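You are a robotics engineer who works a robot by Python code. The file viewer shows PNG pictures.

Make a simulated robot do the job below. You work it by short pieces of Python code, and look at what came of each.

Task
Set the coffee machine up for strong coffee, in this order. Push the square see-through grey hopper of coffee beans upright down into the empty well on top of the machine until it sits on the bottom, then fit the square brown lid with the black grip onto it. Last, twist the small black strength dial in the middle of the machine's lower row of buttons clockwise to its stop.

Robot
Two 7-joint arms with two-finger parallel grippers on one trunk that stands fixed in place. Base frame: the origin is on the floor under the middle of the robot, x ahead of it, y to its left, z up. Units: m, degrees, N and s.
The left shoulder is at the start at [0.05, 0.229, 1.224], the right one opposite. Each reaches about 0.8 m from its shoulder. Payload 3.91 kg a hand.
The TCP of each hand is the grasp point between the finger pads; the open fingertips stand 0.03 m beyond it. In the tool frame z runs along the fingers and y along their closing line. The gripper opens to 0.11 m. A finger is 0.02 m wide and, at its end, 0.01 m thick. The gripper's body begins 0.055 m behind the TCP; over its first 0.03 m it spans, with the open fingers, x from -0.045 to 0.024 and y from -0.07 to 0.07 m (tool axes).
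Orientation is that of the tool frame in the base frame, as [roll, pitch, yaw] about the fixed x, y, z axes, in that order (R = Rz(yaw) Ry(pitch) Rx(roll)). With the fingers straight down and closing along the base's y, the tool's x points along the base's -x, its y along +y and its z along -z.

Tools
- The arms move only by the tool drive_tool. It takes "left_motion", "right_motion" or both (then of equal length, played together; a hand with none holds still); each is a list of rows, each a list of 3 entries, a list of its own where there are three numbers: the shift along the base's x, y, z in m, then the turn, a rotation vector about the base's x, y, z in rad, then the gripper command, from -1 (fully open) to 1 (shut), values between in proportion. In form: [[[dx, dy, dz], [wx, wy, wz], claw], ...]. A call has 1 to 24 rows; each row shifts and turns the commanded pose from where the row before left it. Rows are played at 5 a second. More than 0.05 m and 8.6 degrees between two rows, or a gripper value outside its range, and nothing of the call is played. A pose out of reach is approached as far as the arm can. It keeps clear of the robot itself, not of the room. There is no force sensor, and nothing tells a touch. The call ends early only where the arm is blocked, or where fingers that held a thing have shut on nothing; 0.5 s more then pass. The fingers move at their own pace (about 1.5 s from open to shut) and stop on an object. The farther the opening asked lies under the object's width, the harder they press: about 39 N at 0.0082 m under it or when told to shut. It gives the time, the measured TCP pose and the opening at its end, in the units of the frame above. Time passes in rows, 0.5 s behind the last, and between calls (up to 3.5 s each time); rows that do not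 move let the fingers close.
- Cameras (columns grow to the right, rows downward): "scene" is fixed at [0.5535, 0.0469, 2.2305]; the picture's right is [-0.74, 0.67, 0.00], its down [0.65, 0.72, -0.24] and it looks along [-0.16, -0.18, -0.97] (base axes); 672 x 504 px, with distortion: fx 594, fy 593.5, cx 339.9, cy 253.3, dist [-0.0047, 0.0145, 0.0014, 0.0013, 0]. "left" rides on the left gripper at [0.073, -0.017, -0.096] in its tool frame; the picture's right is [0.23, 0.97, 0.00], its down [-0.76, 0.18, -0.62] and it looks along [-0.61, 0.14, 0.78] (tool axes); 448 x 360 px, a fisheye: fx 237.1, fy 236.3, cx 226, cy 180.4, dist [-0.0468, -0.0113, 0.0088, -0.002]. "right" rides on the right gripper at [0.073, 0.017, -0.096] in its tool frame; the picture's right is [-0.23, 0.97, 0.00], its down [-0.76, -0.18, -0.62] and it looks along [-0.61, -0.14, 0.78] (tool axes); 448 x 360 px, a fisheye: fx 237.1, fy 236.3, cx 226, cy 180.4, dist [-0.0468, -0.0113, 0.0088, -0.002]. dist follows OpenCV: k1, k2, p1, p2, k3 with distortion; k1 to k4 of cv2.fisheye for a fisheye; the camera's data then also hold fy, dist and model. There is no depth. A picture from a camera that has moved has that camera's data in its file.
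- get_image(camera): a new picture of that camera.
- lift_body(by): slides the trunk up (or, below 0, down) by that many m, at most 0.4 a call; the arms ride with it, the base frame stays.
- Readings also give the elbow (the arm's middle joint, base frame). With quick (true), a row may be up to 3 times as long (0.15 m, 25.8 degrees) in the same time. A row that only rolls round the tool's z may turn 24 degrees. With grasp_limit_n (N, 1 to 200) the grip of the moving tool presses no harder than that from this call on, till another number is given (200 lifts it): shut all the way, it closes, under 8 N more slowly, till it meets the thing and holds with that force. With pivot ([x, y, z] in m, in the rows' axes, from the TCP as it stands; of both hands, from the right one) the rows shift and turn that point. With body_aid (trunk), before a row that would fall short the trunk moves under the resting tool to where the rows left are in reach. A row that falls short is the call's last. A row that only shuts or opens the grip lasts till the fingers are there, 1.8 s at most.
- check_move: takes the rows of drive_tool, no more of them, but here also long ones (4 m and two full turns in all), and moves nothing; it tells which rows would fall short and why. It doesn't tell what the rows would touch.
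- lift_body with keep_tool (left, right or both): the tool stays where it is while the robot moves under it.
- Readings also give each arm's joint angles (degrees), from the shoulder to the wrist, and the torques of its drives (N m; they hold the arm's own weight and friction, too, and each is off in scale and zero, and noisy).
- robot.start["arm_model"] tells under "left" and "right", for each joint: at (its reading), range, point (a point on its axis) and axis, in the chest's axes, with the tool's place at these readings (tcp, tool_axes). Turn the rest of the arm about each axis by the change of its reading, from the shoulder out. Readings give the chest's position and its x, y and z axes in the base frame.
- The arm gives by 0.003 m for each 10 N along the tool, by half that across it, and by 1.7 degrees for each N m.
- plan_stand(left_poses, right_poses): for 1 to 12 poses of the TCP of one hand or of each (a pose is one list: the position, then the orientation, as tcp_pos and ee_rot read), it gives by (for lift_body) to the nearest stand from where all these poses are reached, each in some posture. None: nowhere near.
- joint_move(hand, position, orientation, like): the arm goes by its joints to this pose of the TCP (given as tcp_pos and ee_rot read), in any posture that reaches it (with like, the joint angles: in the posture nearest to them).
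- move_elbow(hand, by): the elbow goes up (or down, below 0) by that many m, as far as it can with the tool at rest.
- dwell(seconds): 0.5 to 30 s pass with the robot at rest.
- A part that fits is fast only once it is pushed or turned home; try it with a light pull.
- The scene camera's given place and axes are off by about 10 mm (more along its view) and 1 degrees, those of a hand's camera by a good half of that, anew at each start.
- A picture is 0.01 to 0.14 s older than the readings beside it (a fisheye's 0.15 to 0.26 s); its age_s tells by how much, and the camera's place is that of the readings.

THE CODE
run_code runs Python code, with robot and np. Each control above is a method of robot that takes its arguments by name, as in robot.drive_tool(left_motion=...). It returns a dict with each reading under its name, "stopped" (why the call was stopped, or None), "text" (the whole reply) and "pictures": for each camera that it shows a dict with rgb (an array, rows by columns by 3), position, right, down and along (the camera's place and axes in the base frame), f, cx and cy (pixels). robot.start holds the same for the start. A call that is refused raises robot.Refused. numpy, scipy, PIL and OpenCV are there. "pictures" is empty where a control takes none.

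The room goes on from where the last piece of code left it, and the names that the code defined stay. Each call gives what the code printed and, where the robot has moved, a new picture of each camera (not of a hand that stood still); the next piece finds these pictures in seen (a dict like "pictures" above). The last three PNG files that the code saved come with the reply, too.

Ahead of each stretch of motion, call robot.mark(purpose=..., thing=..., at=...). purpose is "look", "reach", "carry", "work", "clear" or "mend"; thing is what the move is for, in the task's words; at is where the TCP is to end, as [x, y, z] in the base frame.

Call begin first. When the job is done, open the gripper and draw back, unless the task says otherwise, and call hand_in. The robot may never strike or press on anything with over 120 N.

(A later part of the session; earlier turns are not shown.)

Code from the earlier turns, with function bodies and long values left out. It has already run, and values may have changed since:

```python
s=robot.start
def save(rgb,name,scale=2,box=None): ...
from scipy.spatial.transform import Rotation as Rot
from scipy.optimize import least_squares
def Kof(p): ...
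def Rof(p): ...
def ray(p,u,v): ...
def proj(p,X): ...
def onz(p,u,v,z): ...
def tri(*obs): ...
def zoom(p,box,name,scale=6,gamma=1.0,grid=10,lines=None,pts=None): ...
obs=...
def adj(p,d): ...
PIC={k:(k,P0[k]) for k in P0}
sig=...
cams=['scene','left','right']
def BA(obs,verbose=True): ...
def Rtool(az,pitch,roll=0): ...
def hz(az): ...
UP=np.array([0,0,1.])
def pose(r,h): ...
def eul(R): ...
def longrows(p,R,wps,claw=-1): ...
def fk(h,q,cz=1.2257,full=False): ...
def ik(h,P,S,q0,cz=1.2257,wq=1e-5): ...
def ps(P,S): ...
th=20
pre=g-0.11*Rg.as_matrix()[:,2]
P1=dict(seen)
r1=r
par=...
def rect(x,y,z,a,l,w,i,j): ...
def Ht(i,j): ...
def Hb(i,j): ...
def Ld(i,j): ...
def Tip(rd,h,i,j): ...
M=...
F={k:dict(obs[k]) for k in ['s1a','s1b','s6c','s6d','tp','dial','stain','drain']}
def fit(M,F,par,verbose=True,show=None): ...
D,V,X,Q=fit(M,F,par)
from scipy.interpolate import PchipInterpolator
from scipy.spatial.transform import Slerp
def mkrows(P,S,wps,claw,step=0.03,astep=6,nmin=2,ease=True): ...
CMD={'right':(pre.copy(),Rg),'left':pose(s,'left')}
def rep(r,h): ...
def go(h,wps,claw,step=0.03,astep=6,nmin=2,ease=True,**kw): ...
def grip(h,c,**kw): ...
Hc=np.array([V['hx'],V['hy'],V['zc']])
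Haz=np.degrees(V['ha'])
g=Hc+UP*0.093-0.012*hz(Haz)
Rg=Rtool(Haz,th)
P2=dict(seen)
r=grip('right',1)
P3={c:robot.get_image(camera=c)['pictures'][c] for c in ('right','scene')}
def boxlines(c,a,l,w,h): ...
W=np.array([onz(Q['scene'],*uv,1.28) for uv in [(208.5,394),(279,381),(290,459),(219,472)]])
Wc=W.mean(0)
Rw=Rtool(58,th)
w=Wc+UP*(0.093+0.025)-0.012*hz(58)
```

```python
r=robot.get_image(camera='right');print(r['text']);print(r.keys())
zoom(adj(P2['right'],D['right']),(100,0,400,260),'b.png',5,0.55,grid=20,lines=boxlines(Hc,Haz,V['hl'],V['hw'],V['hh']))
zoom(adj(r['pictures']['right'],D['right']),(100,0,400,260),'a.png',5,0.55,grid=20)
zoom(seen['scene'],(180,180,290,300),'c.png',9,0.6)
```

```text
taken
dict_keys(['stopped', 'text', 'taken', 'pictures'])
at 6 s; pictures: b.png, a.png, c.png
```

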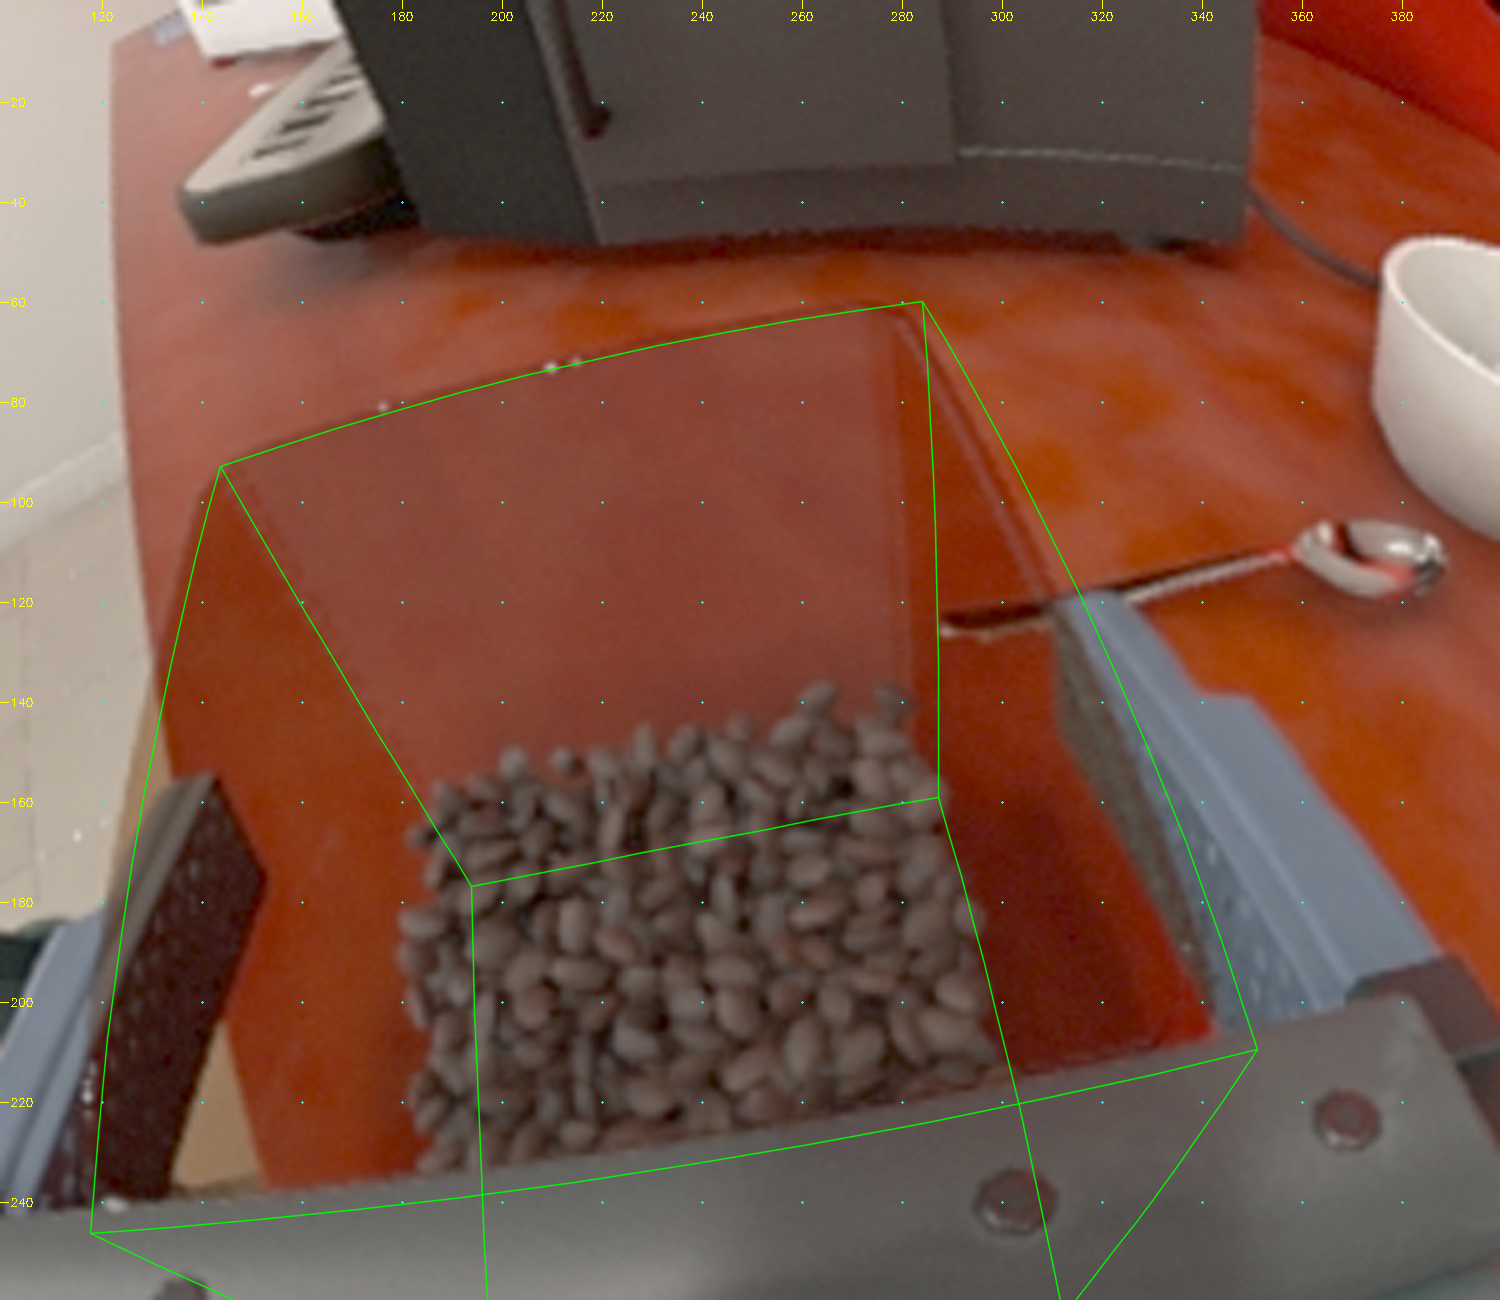

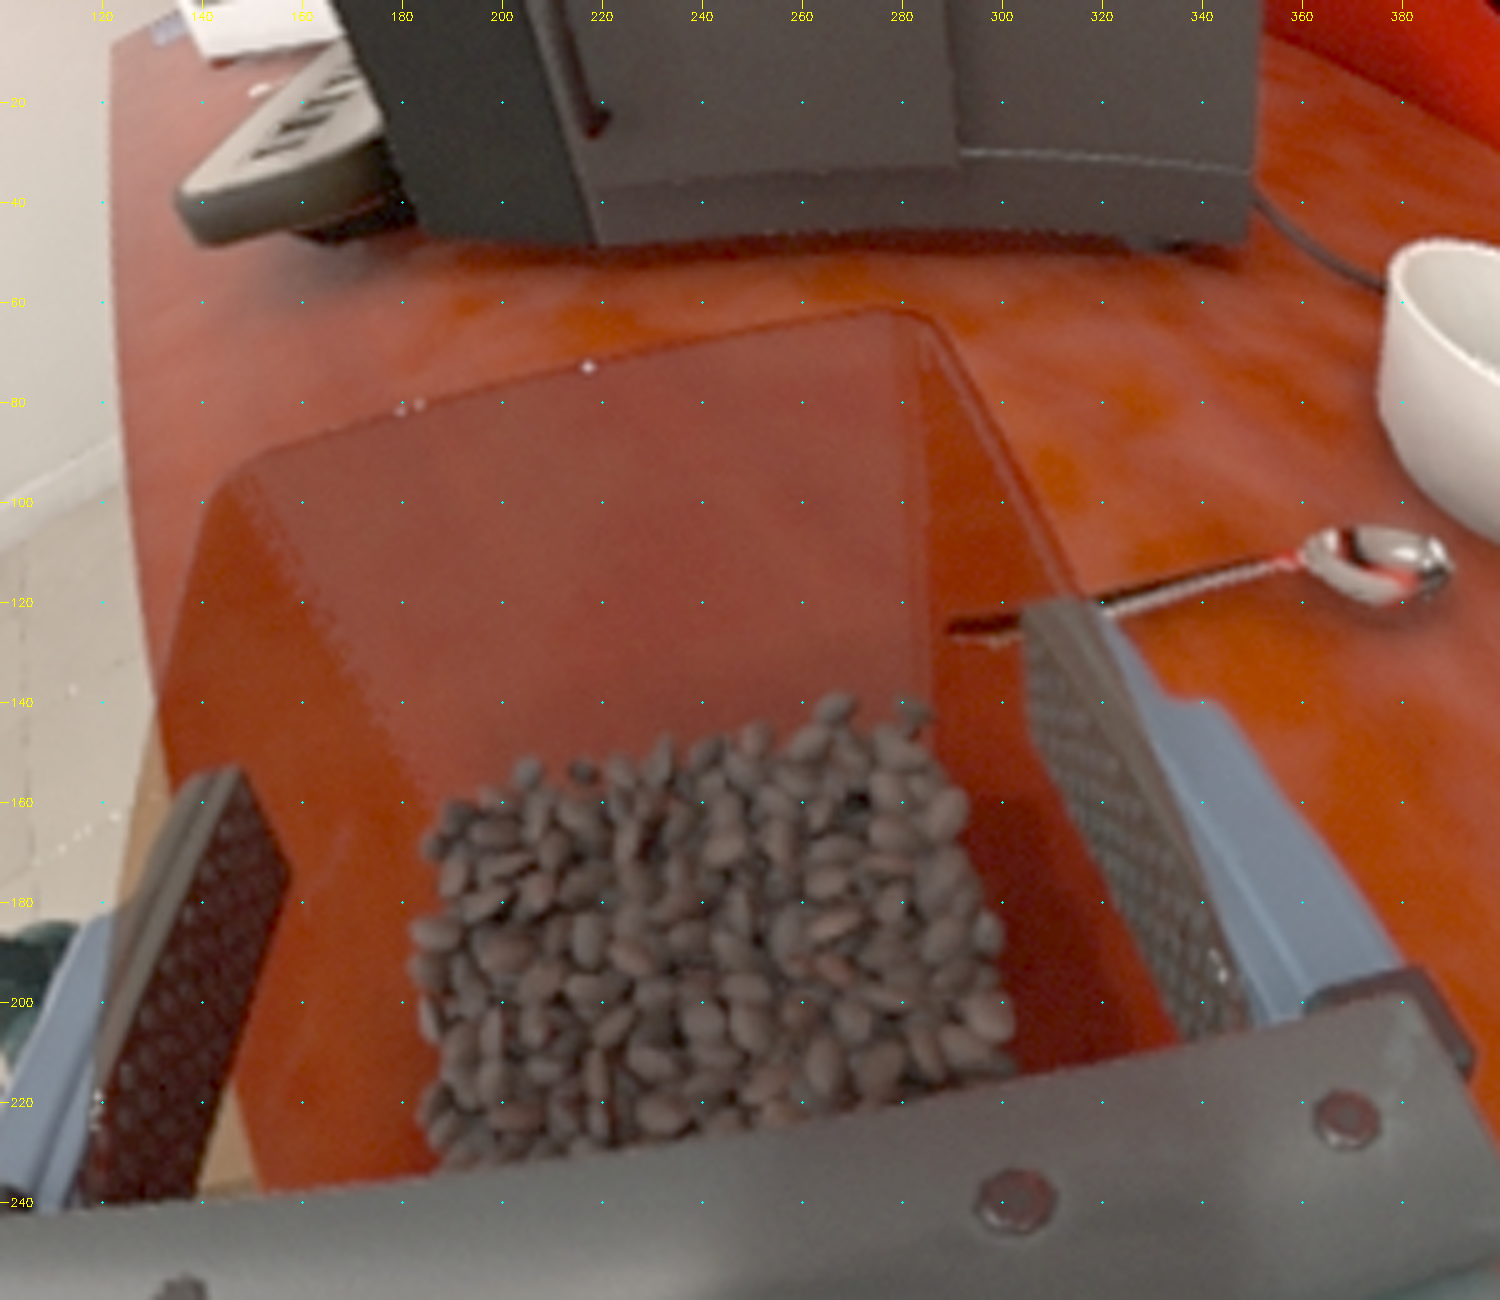

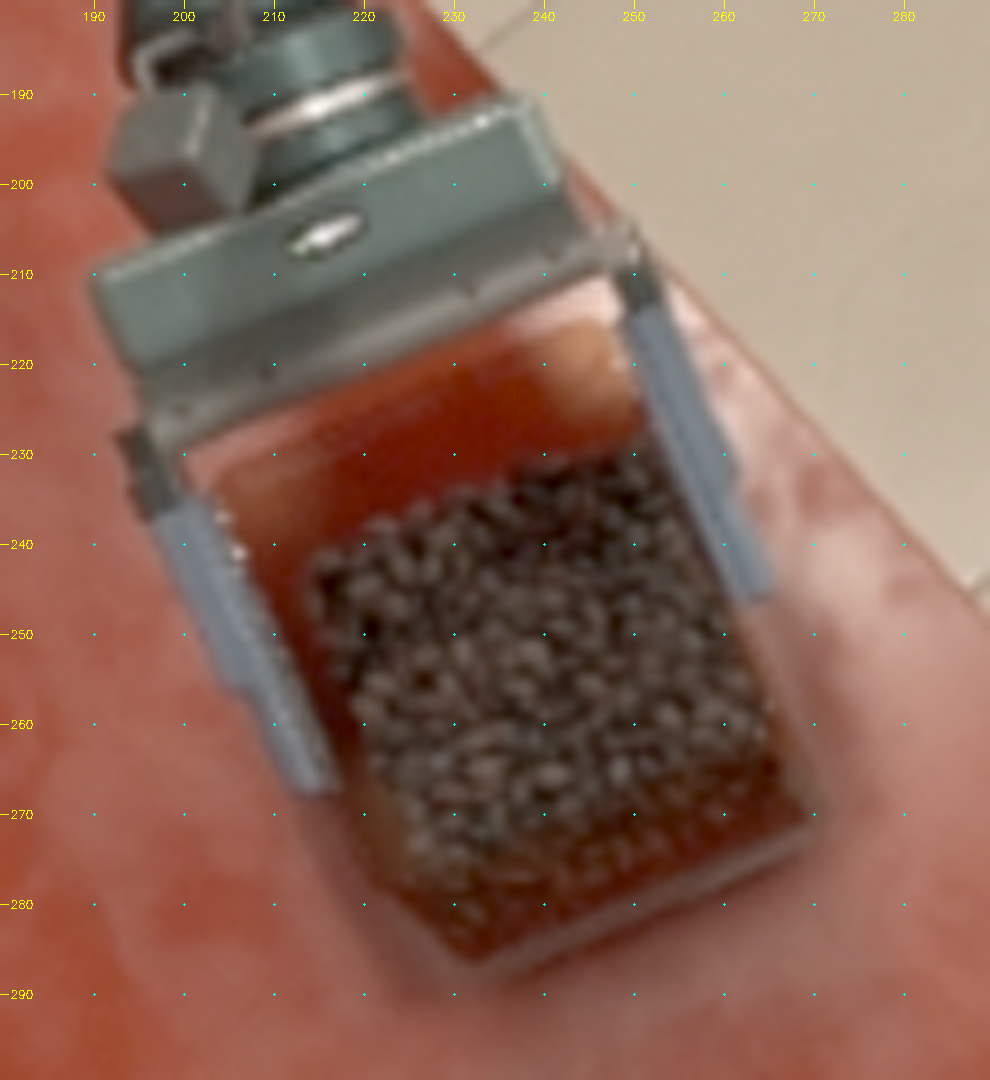

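```python
robot.mark(purpose='carry',thing='hopper of coffee beans',at=(w-UP*0.05).tolist())
r=robot.lift_body(by=0.058);print(r['text'])
dz=r['chest position'][2]-1.2261
CMD['right']=(CMD['right'][0]+UP*dz,Rg);CMD['left']=(CMD['left'][0]+UP*dz,CMD['left'][1])
assert r['right_grip_width']>0.095
wpre=w+UP*0.005-0.145*hz(58)
c=CMD['right'][0]
mid=c+(wpre-c)*np.array([0.3,0.3,0.72])
r=go('right',[(mid,Rtool(65,th)),(wpre,Rw)],1,step=0.035)
r4=r;P4={c:robot.get_image(camera=c)['pictures'][c] for c in ('right','scene','left')}
save(P4['left']['rgb'],'a.png',3)
```

```text
clock: 7.1
left_tcp_pos: [0.3538, 0.0154, 1.4935]
left_ee_rot: [180.0, 0.0, 180.0]
left_grip_width: 0.1104
left_joint angles: [147.2, 6.9, -97.8, 61.2, -37.4, 115.1, -117.3]
left_joint torques: [11.39, 2.77, 3.5, -3.77, 0.1, 0.18, -0.06]
left_elbow: [0.2169, 0.2463, 1.5423]
right_tcp_pos: [0.5199, -0.3437, 1.0628]
right_ee_rot: [-179.5, -69.9, 71.4]
right_grip_width: 0.1022
right_joint angles: [45.0, 62.7, -50.7, 68.8, -35.3, 69.6, -92.0]
right_joint torques: [12.33, 7.95, 7.82, 2.75, 1.39, 0.06, 0.04]
right_elbow: [0.1672, -0.4966, 1.1796]
trunk travel left (down, up): [-0.502, 0.001]
chest position: [0.0007, 0.0006, 1.2817]
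chest axes: [[1.0, 0.0, -0.0006], [0.0, 1.0, 0.0003], [0.0006, -0.0003, 1.0]]
stopped None pos [ 0.6144 -0.1535  1.404 ] err mm [1.9 0.  1. ] rot err [ 0.27 -0.13  0.09] grip 0.1022
   q [93.4, 41.0, -58.4, 73.8, -67.8, 58.7, -26.2] tau [16.2, 0.31, 7.75, 1.36, 0.62, -1.32, -0.02] chest [0.0004, 0.0008, 1.2814]
at 10 s; pictures: scene, right, left, a.png
```

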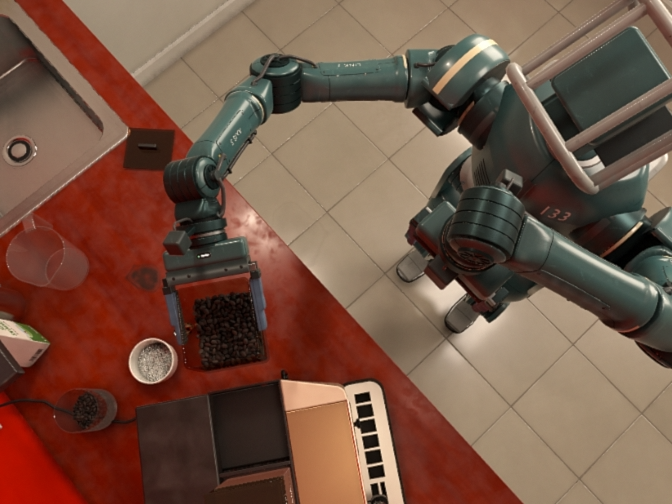

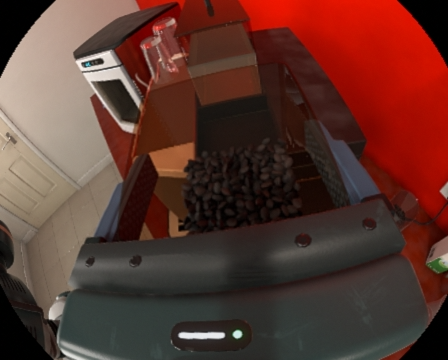

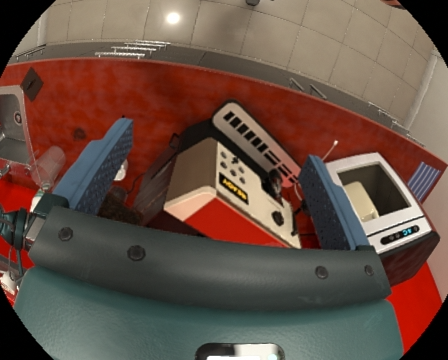

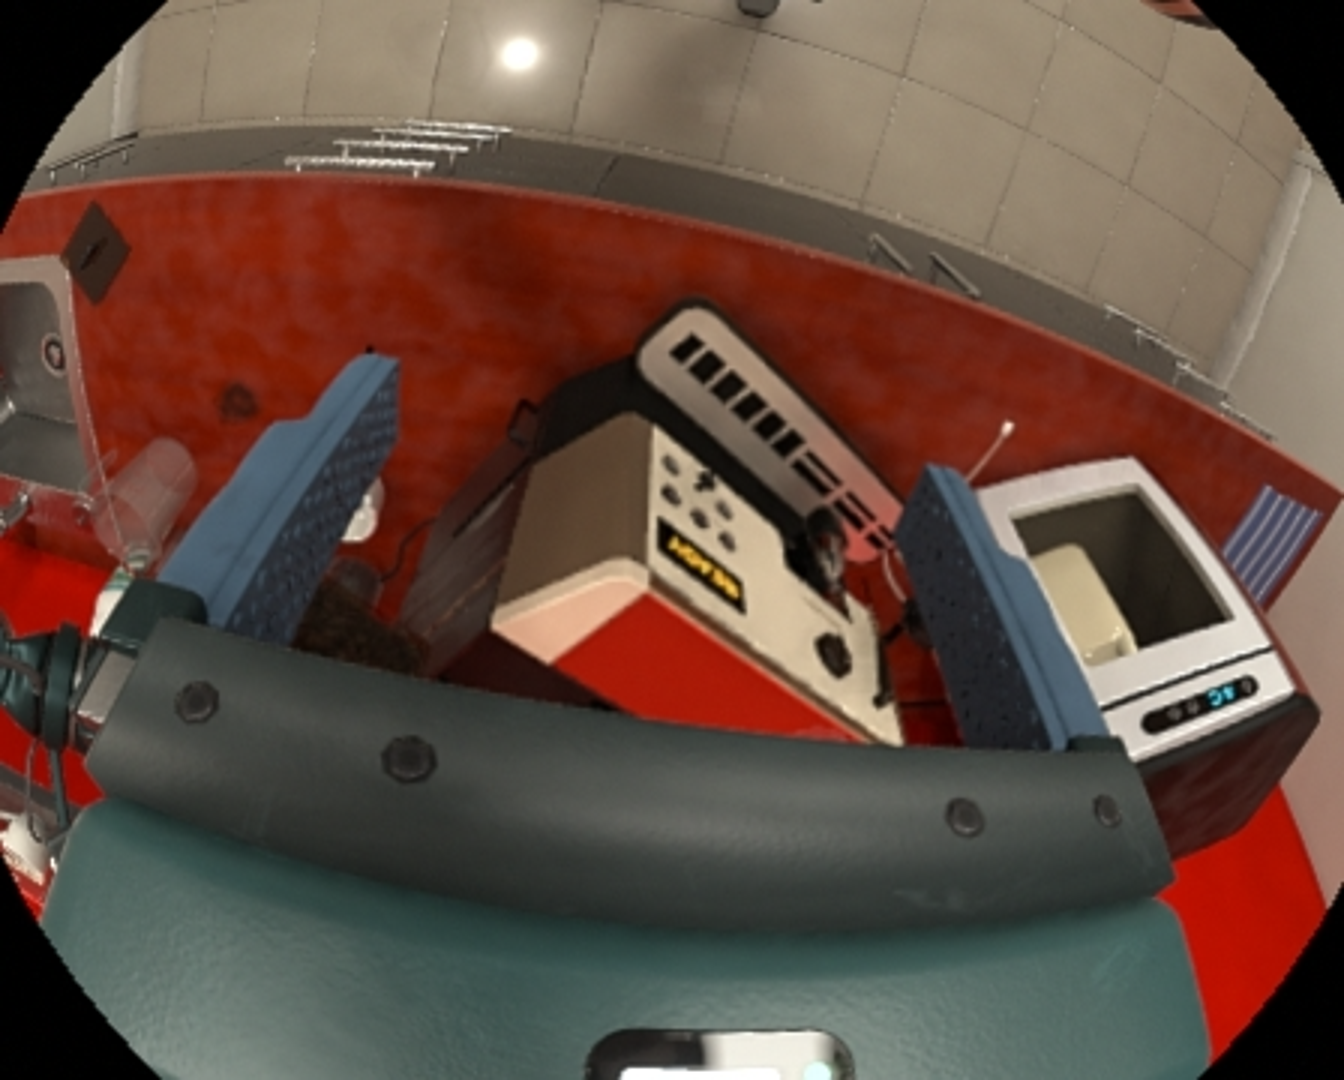

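```python
def avgpic(c,n=6):
    L=[robot.get_image(camera=c)['pictures'][c] for _ in range(n)]
    p=dict(L[-1]);p['rgb']=np.mean([np.asarray(x['rgb'],np.float32) for x in L],0);return p
P4={c:avgpic(c) for c in ('right','scene','left')}
zoom(P4['right'],(140,0,340,190),'a.png',7,0.45)
zoom(P4['scene'],(150,230,310,490),'b.png',6,0.5)
zoom(P4['left'],(130,150,260,250),'c.png',10,0.5)
```

```text
at 10 s; pictures: a.png, b.png, c.png
```

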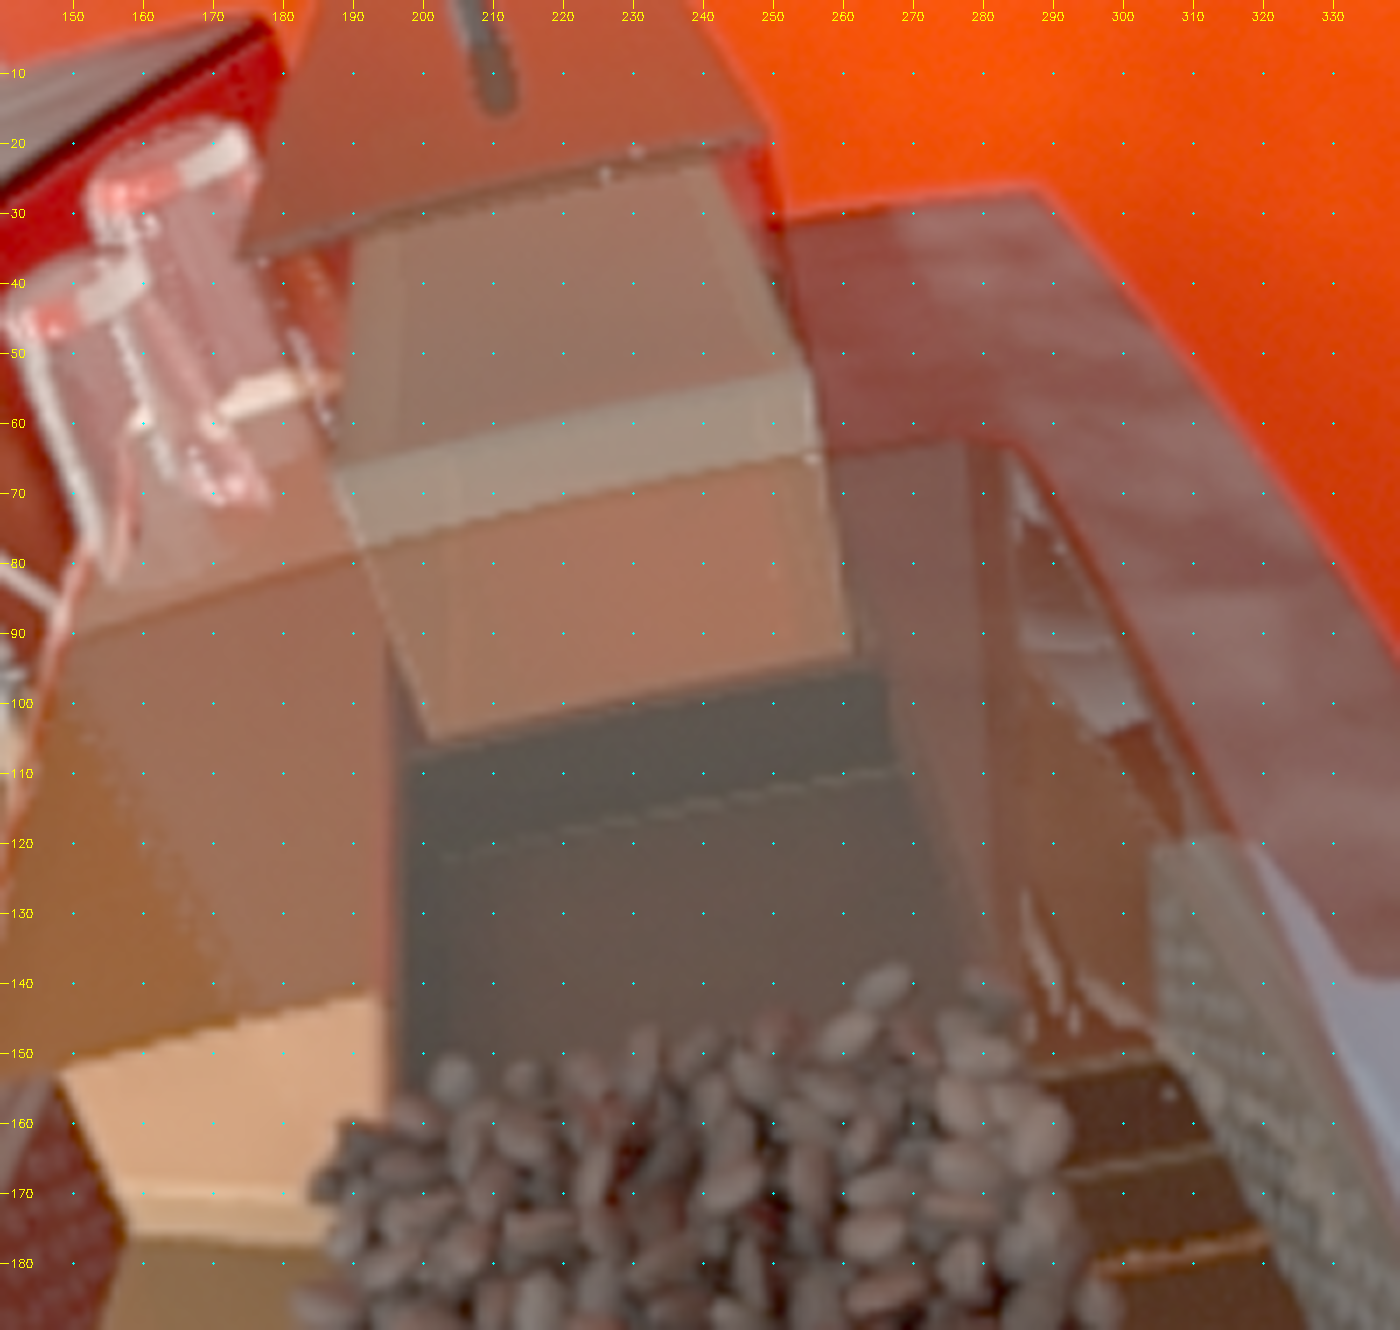

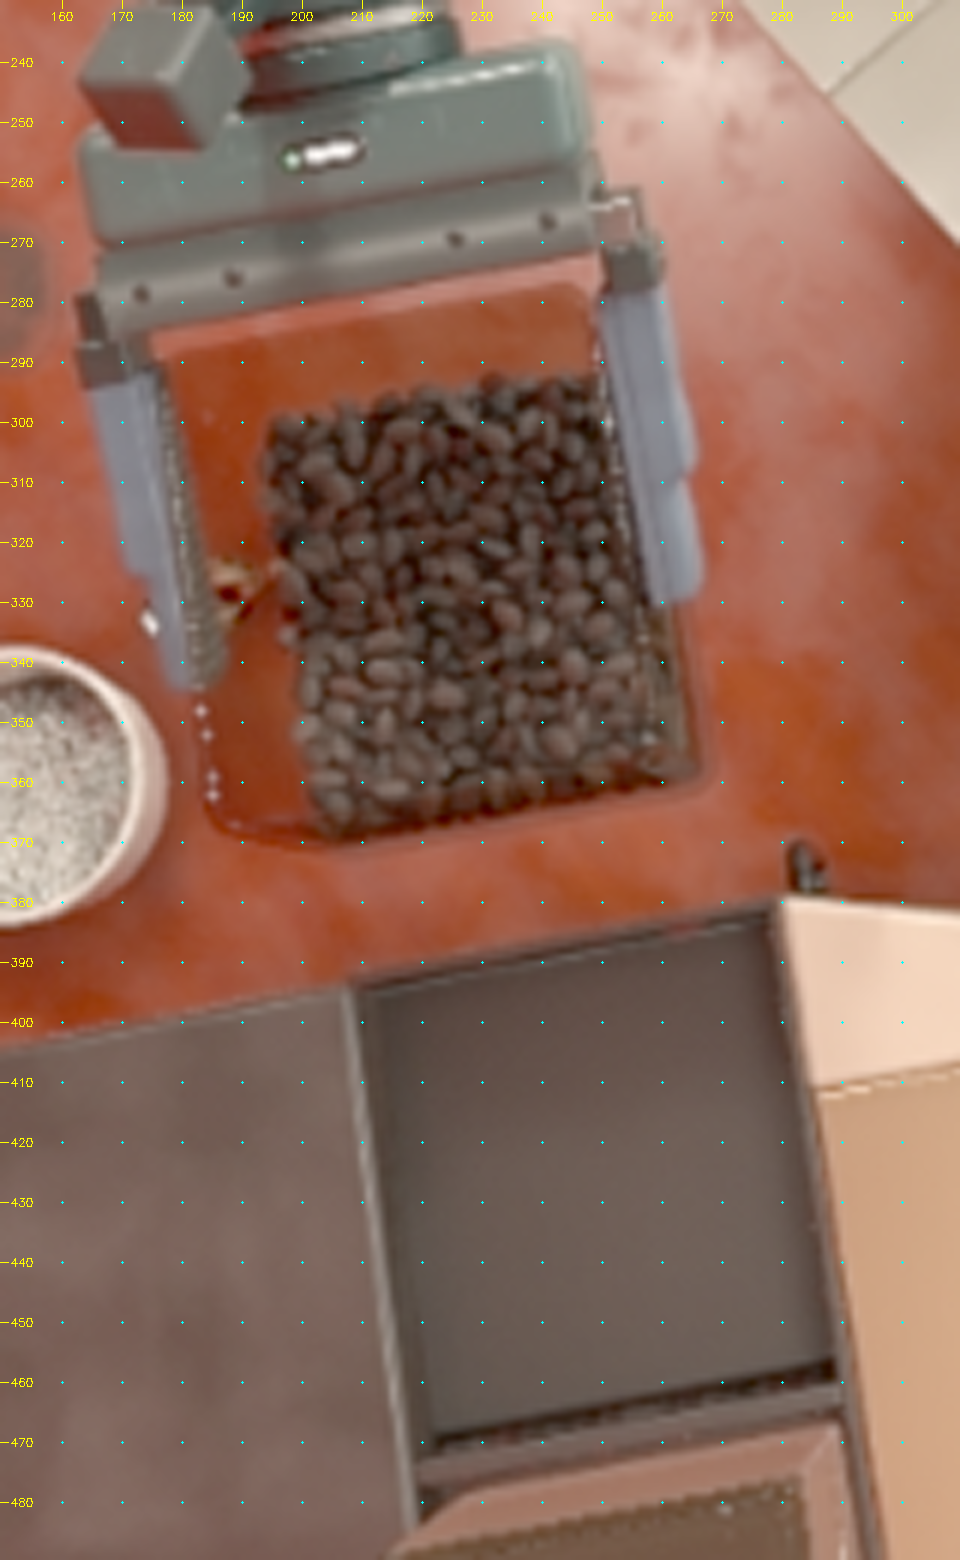

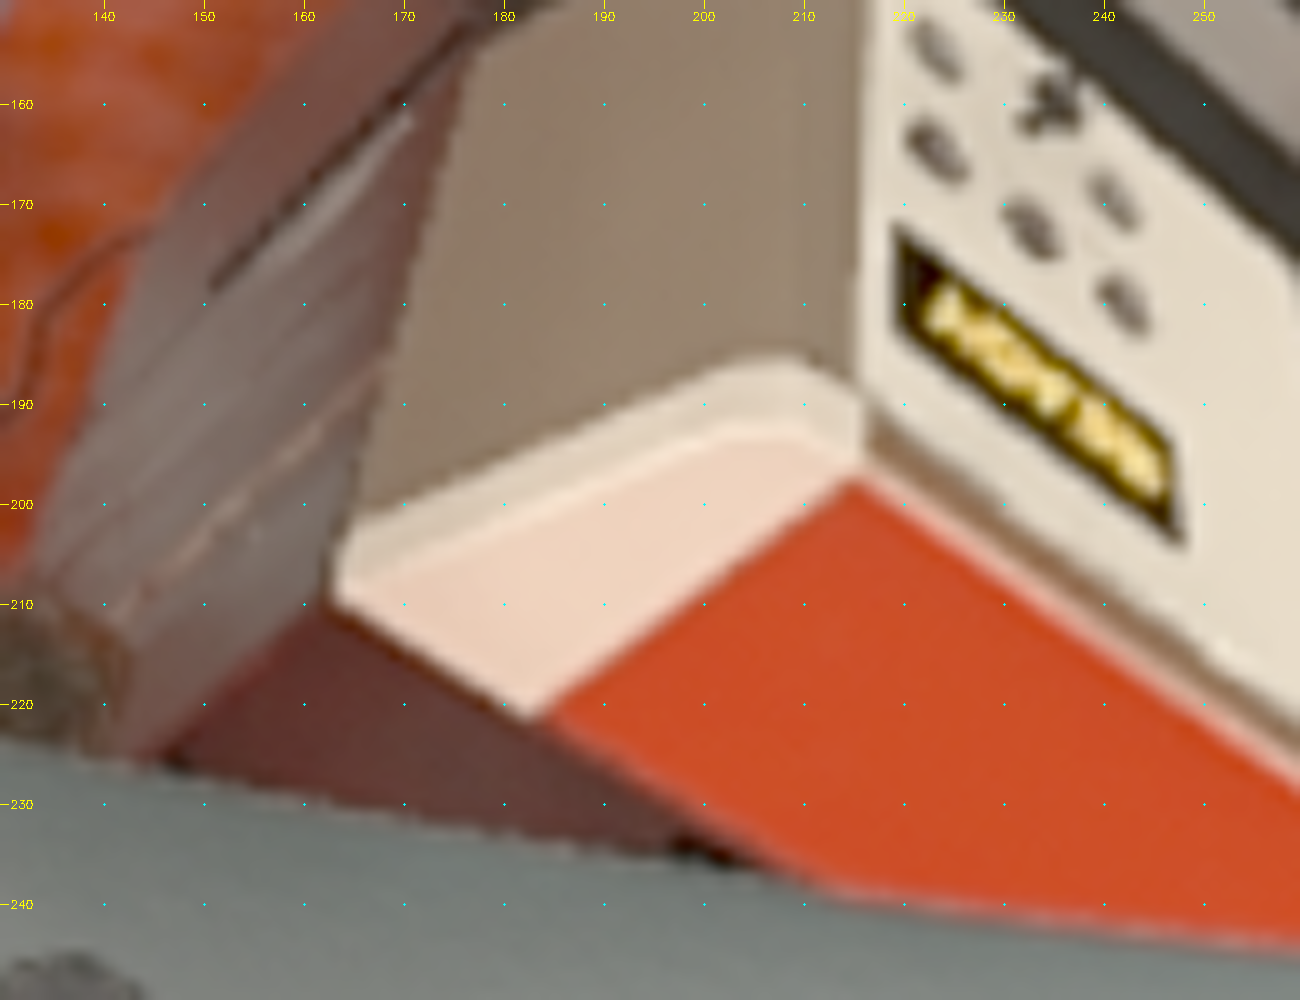

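```python
def enh(p,lo,hi):
    q=dict(p);q['rgb']=np.clip((np.asarray(p['rgb'],np.float32)-lo)/(hi-lo),0,1)*255;return q
zoom(enh(P4['right'],10,90),(180,80,300,165),'a.png',12,0.7,grid=5)
zoom(enh(P4['scene'],15,110),(198,372,300,485),'b.png',12,0.7,grid=5)
def blob(p,u,v,r):
    g_=np.asarray(p['rgb'],np.float32).mean(2);yy,xx=np.mgrid[:g_.shape[0],:g_.shape[1]]
    for _ in range(4):
        m=(xx-u)**2+(yy-v)**2<=r*r;wt=np.clip(np.percentile(g_[m],50)-g_,0,None)*m
        u,v=(wt*xx).sum()/wt.sum(),(wt*yy).sum()/wt.sum()
    return round(float(u),2),round(float(v),2)
print([blob(P4['scene'],*x,2.6) for x in [(173.2,278.6),(188.6,276),(225.6,269.5),(240.8,266.6)]])
print([blob(P4['right'],*x) for x in [(369,223.3,9),(303,240,11),(135.5,260.5,8),(90,261,6)]])
zoom(P4['right'],(70,190,400,350),'c.png',4,0.7)
```

```text
[(173.14, 278.77), (188.43, 276.19), (225.49, 269.77), (240.72, 266.77)]
[(368.72, 222.86), (302.76, 239.04), (135.96, 259.58), (90.26, 260.46)]
at 10 s; pictures: a.png, b.png, c.png
```

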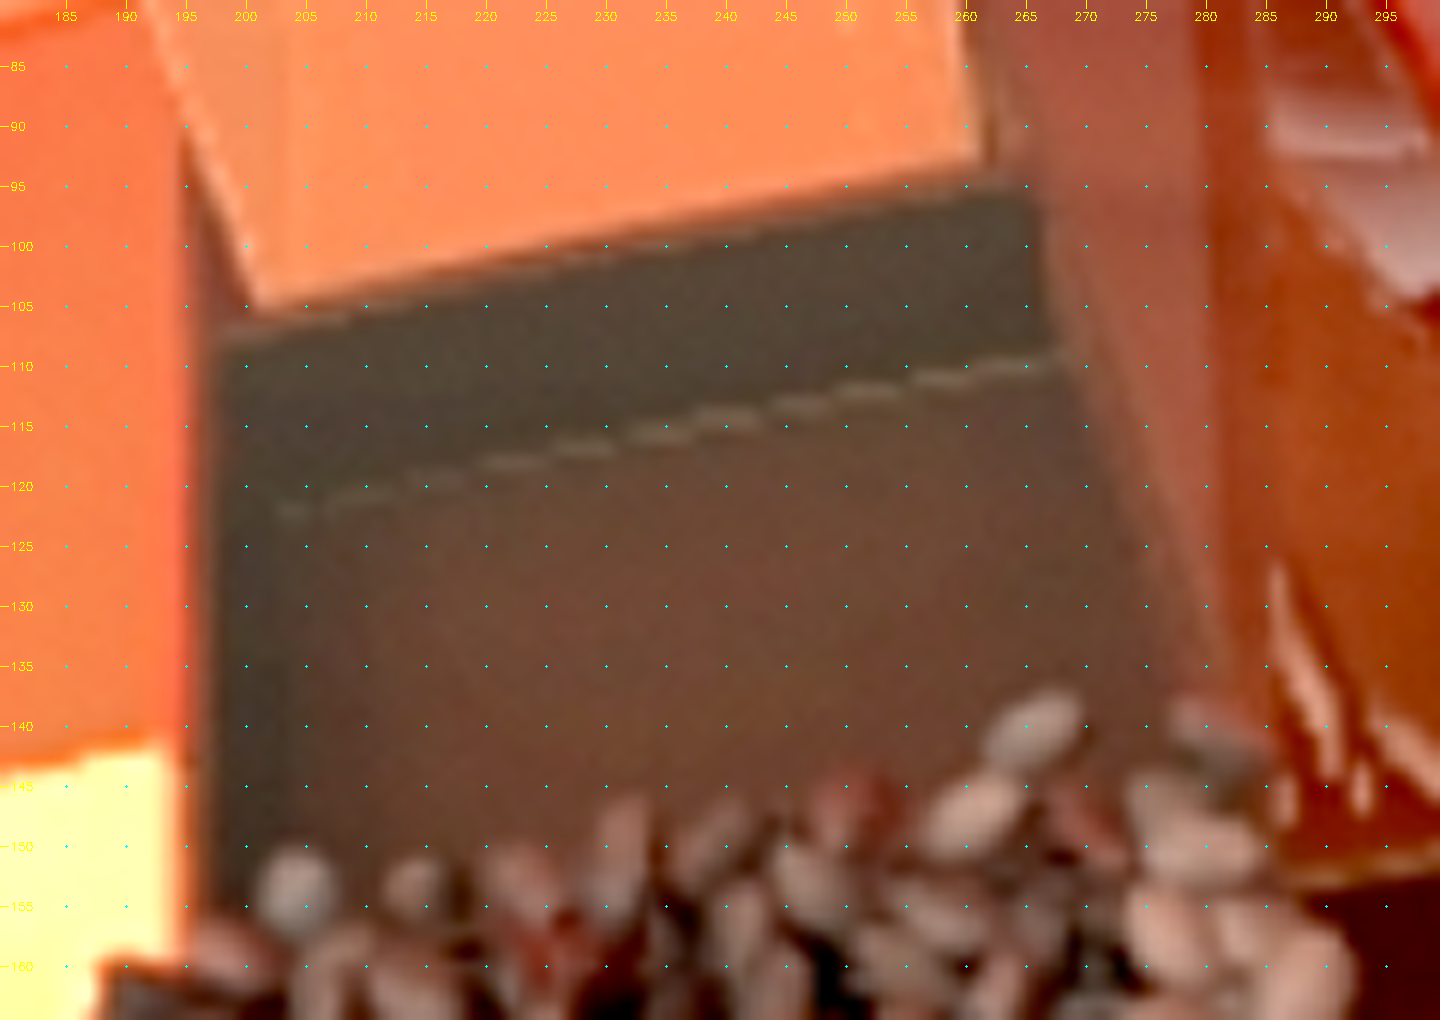

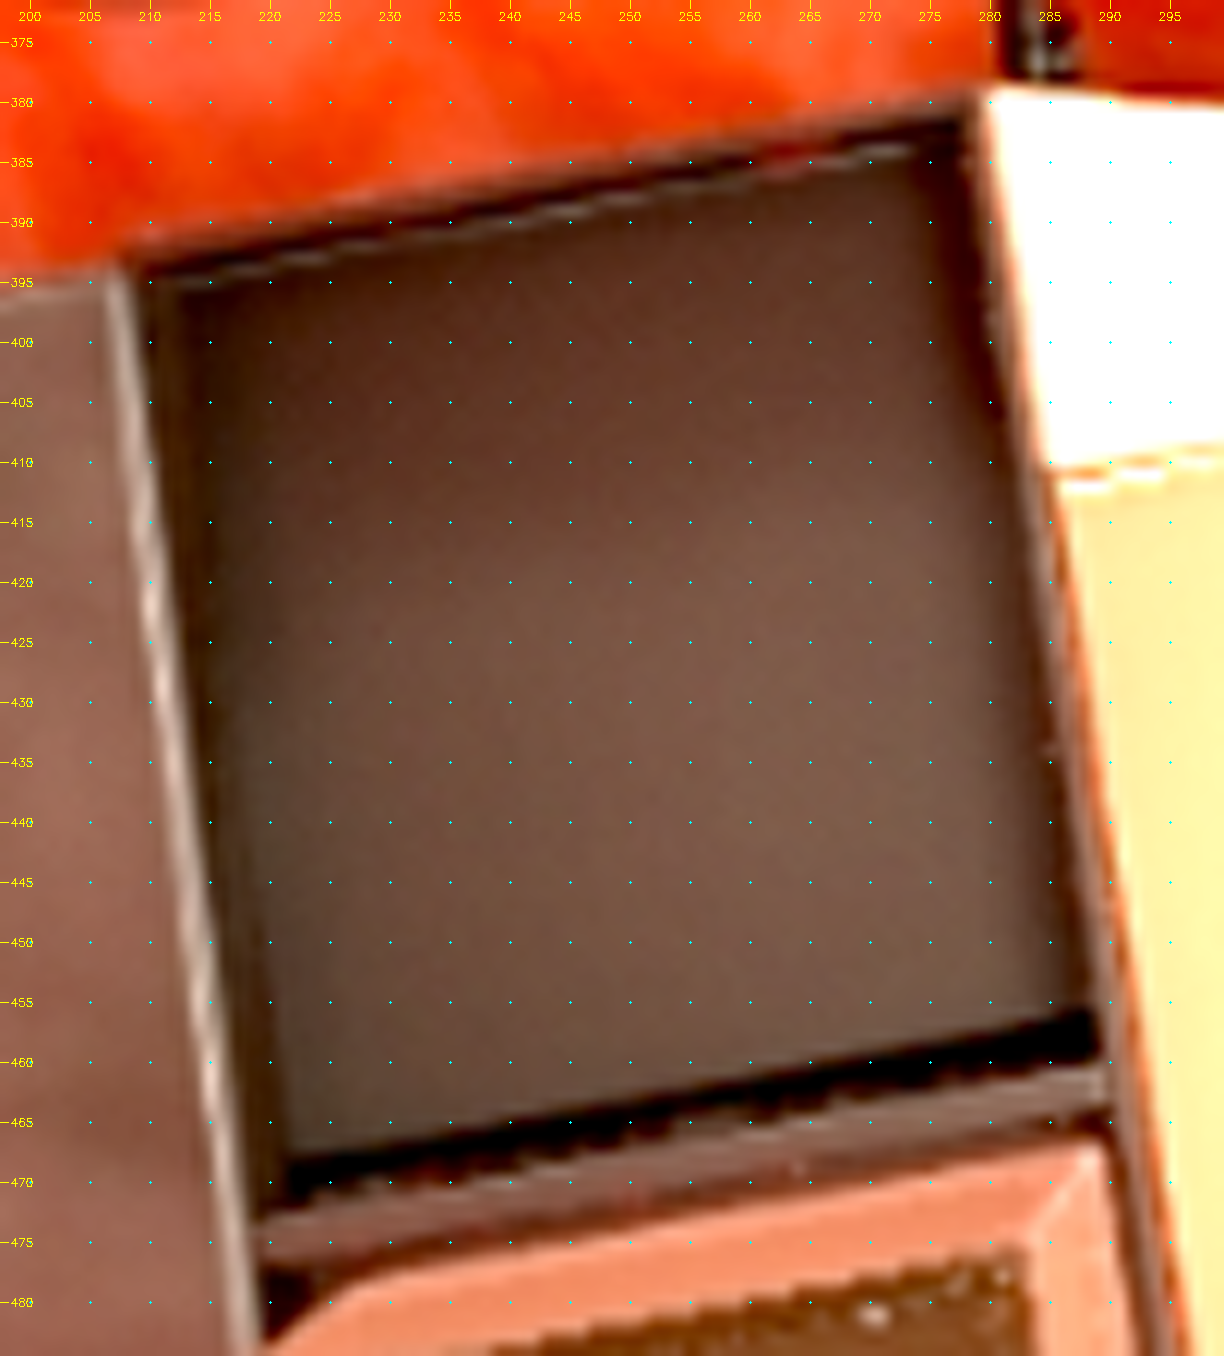

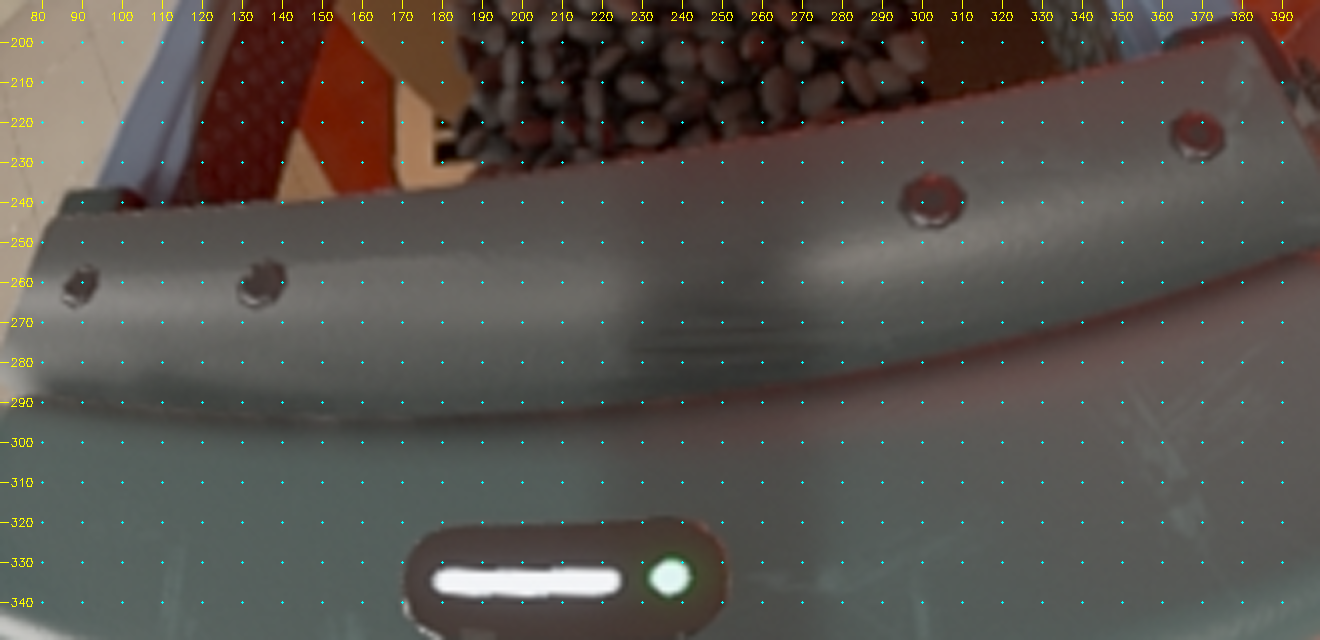

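```python
PIC['r4']=('right',P4['right']);PIC['s4']=('scene',P4['scene']);PIC['l4']=('left',P4['left']);PIC['r2']=('right',P2['right'])
print(P4['right']['position'],pose(r4,'right')[0]+pose(r4,'right')[1].apply([0.073,0.017,-0.096]))
par={k:(V[k],par[k][1]) if k not in('ft','fw') else par[k] for k in par}
par.update({'wx':(0.696,1),'wy':(-0.02,1),'wz':(1.28,1),'wa':(np.radians(58),1),'wl':(0.117,1),'ww':(0.108,1),'wd':(0.03,1),
 'sx':(0.024,0.003),'sz':(-0.065,0.01),'sy1':(0.045,0.01),'sy2':(0.025,0.01)})
def Wt(i,j): return lambda v:rect(v['wx'],v['wy'],v['wz'],v['wa'],v['wl'],v['ww'],i,j)
def Wb(i,j): return lambda v:rect(v['wx'],v['wy'],v['wz']-v['wd'],v['wa'],v['wl'],v['ww'],i,j)
def Scr(rd,h,k,sg):
    P,S=pose(rd,h);return lambda v:P+S.apply([v['sx'],sg*v[k],v['sz']])
M.update({'Wnb':(Wt(-1,-1),{'s4':(208.6,393.3)}),'Wnf':(Wt(-1,1),{'s4':(278.3,380.8),'l4':(161.3,210.5,1)}),
'Wff':(Wt(1,1),{'s4':(289,460),'r4':(197.3,108.5)}),'Wfb':(Wt(1,-1),{'s4':(218.2,473),'r4':(265.8,95.3)}),
'Wnb0':(Wb(-1,-1),{'s4':(212.5,395.3)}),'Wfb0':(Wb(1,-1),{'s4':(221.3,468.3),'r4':(268,109.5)}),'Wff0':(Wb(1,1),{'r4':(202.5,122.5)}),
'S1':(Scr(r4,'right','sy1',1),{'s4':(173.15,278.7,.4),'r4':(368.7,223.2)}),'S2':(Scr(r4,'right','sy2',1),{'s4':(188.5,276.1,.4),'r4':(302.8,239.5)}),
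'S3':(Scr(r4,'right','sy2',-1),{'s4':(225.5,269.6,.4),'r4':(135.5,260.2)}),'S4':(Scr(r4,'right','sy1',-1),{'s4':(240.75,266.7,.4),'r4':(90,261)}),
'T1':(Tip(r4,'right',1,-1),{'r4':(147.6,153),'s4':(258.7,330.5,1)}),'T3':(Tip(r4,'right',1,1),{'r4':(303.8,120.5),'s4':(185,344,1)}),
})
M['hC'][1]['r2']=(141,92.5,1.2);M['hD'][1]['r2']=(281,58.5,1.2)
F['tp'].update({'r4':(148,152.5),'l4':(215,197.3)})
F['tp2']={'s4':(285,411),'l4':(182.5,221.5),'r4':(193.8,141.5)}
F['tc']={'s4':(279.8,379),'l4':(162.8,209.5)}
F['nl1']={'s4':(283,475.3),'r4':(173.5,36.5,1)};F['nl2']={'s4':(203,492.5,1.5),'r4':(249.5,18,1)}
F['spoon']['r2']=(287.5,125,1.5);F['dial']['l4']=(234.7,160.3)
D,V,X,Q=fit(M,F,par)
print(np.degrees(V['wa']))
```

```text
[ 0.5956 -0.218   1.5046] [ 0.5941 -0.2184  1.5051]
scene [-0.0078  0.0045  0.0059 -0.0024 -0.0029  0.0082] [0.0015 0.0022 0.0027 0.002  0.0014 0.0019]
left [ 0.0048 -0.0004  0.0013 -0.0045  0.0005  0.0031] [0.0004 0.0008 0.0009 0.0024 0.002  0.0019]
right [-0.0028  0.0021 -0.0048 -0.0029  0.0107  0.003 ] [0.0003 0.0008 0.0009 0.0017 0.0015 0.0017]
{'zc': (0.9145, 0.0017), 'hx': (0.5219, 0.0005), 'hy': (-0.3333, 0.0008), 'ha': (1.2629, 0.0044), 'hl': (0.106, 0.0009), 'hw': (0.0971, 0.0007), 'hh': (0.1145, 0.0016), 'hl0': (0.1091, 0.0016), 'hw0': (0.0929, 0.0011), 'lx': (0.5158, 0.0013), 'ly': (-0.6892, 0.0028), 'lz': (0.9197, 0.0037), 'la': (-0.783, 0.0098), 'll': (0.1114, 0.0015), 'lw': (0.1022, 0.0015), 'ft': (0.0285, 0.0009), 'fw': (0.0092, 0.0002), 'wx': (0.6969, 0.0008), 'wy': (-0.0216, 0.0009), 'wz': (1.2789, 0.0014), 'wa': (1.0091, 0.0055), 'wl': (0.1167, 0.0012), 'ww': (0.1086, 0.0009), 'wd': (0.0315, 0.0015), 'sx': (0.0217, 0.0006), 'sz': (-0.0635, 0.001), 'sy1': (0.0457, 0.0004), 'sy2': (0.0251, 0.0002)}
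hA [ 0.552  -0.3985  1.029 ] {'scene': [0.0, 0.5], 'right': [1.3, -0.2], 'left': [0.1, 0.2], 'r1': [0.6, 0.5]}
hB [ 0.4596 -0.3691  1.029 ] {'scene': [-0.4, 0.4], 'right': [0.5, 1.0], 'left': [0.1, 0.3], 'r1': [-0.8, -0.3]}
hC [ 0.4917 -0.268   1.029 ] {'right': [0.6, 0.6], 'r1': [-0.8, -0.5], 'r2': [1.6, 0.2]}
hD [ 0.5842 -0.2975  1.029 ] {'scene': [1.0, 1.2], 'right': [-0.8, -0.7], 'left': [0.5, -0.6], 'r1': [-0.8, -0.4], 'r2': [1.8, 0.7]}
hA0 [ 0.5496 -0.3993  0.9145] {'r1': [-0.3, 0.0]}
hB0 [ 0.4611 -0.3712  0.9145] {'right': [-0.4, -0.2], 'left': [-0.4, -0.2], 'r1': [-0.2, 0.7]}
hC0 [ 0.4941 -0.2672  0.9145] {'scene': [-1.2, -0.6], 'right': [0.5, -0.4], 'left': [-0.5, -0.1]}
hD0 [ 0.5827 -0.2954  0.9145] {'scene': [-0.3, -0.6]}
L1 [ 0.5192 -0.7647  0.9197] {'scene': [0.5, 0.5], 'right': [-0.1, -0.3], 'left': [0.2, 0.3]}
L2 [ 0.4403 -0.6862  0.9197] {'scene': [-0.2, -0.3], 'right': [0.0, -0.7], 'left': [-0.0, -0.1]}
L3 [ 0.5123 -0.6137  0.9197] {'scene': [-0.1, -0.7], 'right': [0.5, 0.4], 'left': [-0.1, -0.1]}
L4 [ 0.5913 -0.6923  0.9197] {'scene': [-0.4, -0.0], 'left': [0.0, 0.4]}
t1 [ 0.4404 -0.4011  1.0456] {'r1': [0.6, -0.2], 's1': [-0.2, -0.1]}
t2 [ 0.4385 -0.4071  1.0283] {'r1': [0.4, -0.3]}
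t3 [ 0.5453 -0.434   1.0452] {'r1': [-0.7, 0.5], 's1': [0.0, -0.3]}
t4 [ 0.5433 -0.44    1.0279] {'r1': [0.0, -0.2]}
u1 [ 0.342  -0.038   1.4069] {'left': [0.0, -0.4]}
u2 [ 0.3604 -0.038   1.4069] {'left': [0.0, -0.3]}
u3 [0.342  0.0724 1.4069] {'left': [0.2, 0.2]}
u4 [0.3604 0.0724 1.4069] {'left': [-0.2, 0.6]}
Wnb [ 0.7118 -0.0999  1.2789] {'s4': [-0.0, 0.4]}
Wnf [ 0.6199 -0.0421  1.2789] {'s4': [-0.5, 0.4], 'l4': [1.3, -0.4]}
Wff [0.6821 0.0566 1.2789] {'s4': [0.5, -1.0], 'r4': [0.0, 0.1]}
Wfb [ 0.774  -0.0012  1.2789] {'s4': [0.0, -0.7], 'r4': [0.9, -0.8]}
Wnb0 [ 0.7118 -0.0999  1.2474] {'s4': [0.4, -1.5]}
Wfb0 [ 0.774  -0.0012  1.2474] {'s4': [1.1, 1.5], 'r4': [0.4, -0.2]}
Wff0 [0.6821 0.0566 1.2474] {'r4': [0.4, -0.2]}
S1 [ 0.6254 -0.2222  1.4458] {'s4': [0.1, 0.1], 'r4': [-0.1, -0.1]}
S2 [ 0.6079 -0.2113  1.4458] {'s4': [0.0, -0.0], 'r4': [-0.1, -0.1]}
S3 [ 0.5654 -0.1848  1.4458] {'s4': [0.1, -0.2], 'r4': [-0.0, 0.2]}
S4 [ 0.5479 -0.1739  1.4458] {'s4': [0.1, -0.0], 'r4': [-0.0, -0.0]}
T1 [ 0.5869 -0.1011  1.4031] {'r4': [-0.1, -0.5], 's4': [-0.4, -0.5]}
T3 [ 0.6736 -0.1551  1.403 ] {'r4': [0.2, -0.1], 's4': [-0.2, -0.5]}
s1a [0.5395 0.0562 0.9749] {'scene': [0.5, 0.2], 'left': [-0.4, 0.1], 'right': [-0.3, 0.1]}
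s1b [0.5151 0.0708 0.9751] {'scene': [-0.3, -0.2], 'left': [0.4, 0.0], 'right': [0.1, -0.1]}
s6c [0.6025 0.2107 0.9749] {'scene': [-0.0, -0.1], 'left': [0.1, 0.4], 'right': [-0.2, -0.3]}
s6d [0.6262 0.1965 0.9745] {'scene': [0.8, 0.3], 'left': [-1.2, -0.0], 'right': [-0.2, 0.3]}
tp [0.5637 0.0506 1.2785] {'scene': [-1.8, 2.1], 'left': [0.2, 0.2], 'right': [-0.6, 0.2], 'r4': [-12.4, 3.4], 'l4': [0.3, 0.1]}
dial [0.5732 0.0933 1.1322] {'scene': [-0.3, 0.1], 'left': [0.0, -0.1], 'right': [0.6, -0.2], 'l4': [-0.2, -0.1]}
stain [ 0.7121 -0.4489  0.9143] {'scene': [0.0, -0.0], 'right': [-0.0, 0.4], 'left': [0.2, -0.3]}
drain [ 0.7709 -1.023   0.7396] {'scene': [0.0, 0.0], 'right': [-0.2, -0.1], 'left': [0.1, 0.2]}
spoon [ 0.6114 -0.2586  0.9118] {'scene': [0.5, -0.3], 'right': [0.4, 0.1], 'r1': [0.1, -0.3], 'r2': [1.3, 1.1]}
tp2 [ 0.641  -0.0005  1.2812] {'s4': [-0.0, 0.1], 'l4': [-0.0, 0.1], 'r4': [-0.1, 0.1]}
tc [ 0.6153 -0.0419  1.2815] {'s4': [0.1, 0.2], 'l4': [-0.3, -0.0]}
nl1 [0.687  0.0638 1.4045] {'s4': [-1.1, 0.4], 'r4': [-3.1, 1.2]}
nl2 [0.7754 0.0109 1.4056] {'s4': [0.4, -0.0], 'r4': [0.2, -0.1]}
57.81772987509725
at 10 s; pictures: none, as the robot has not moved
```

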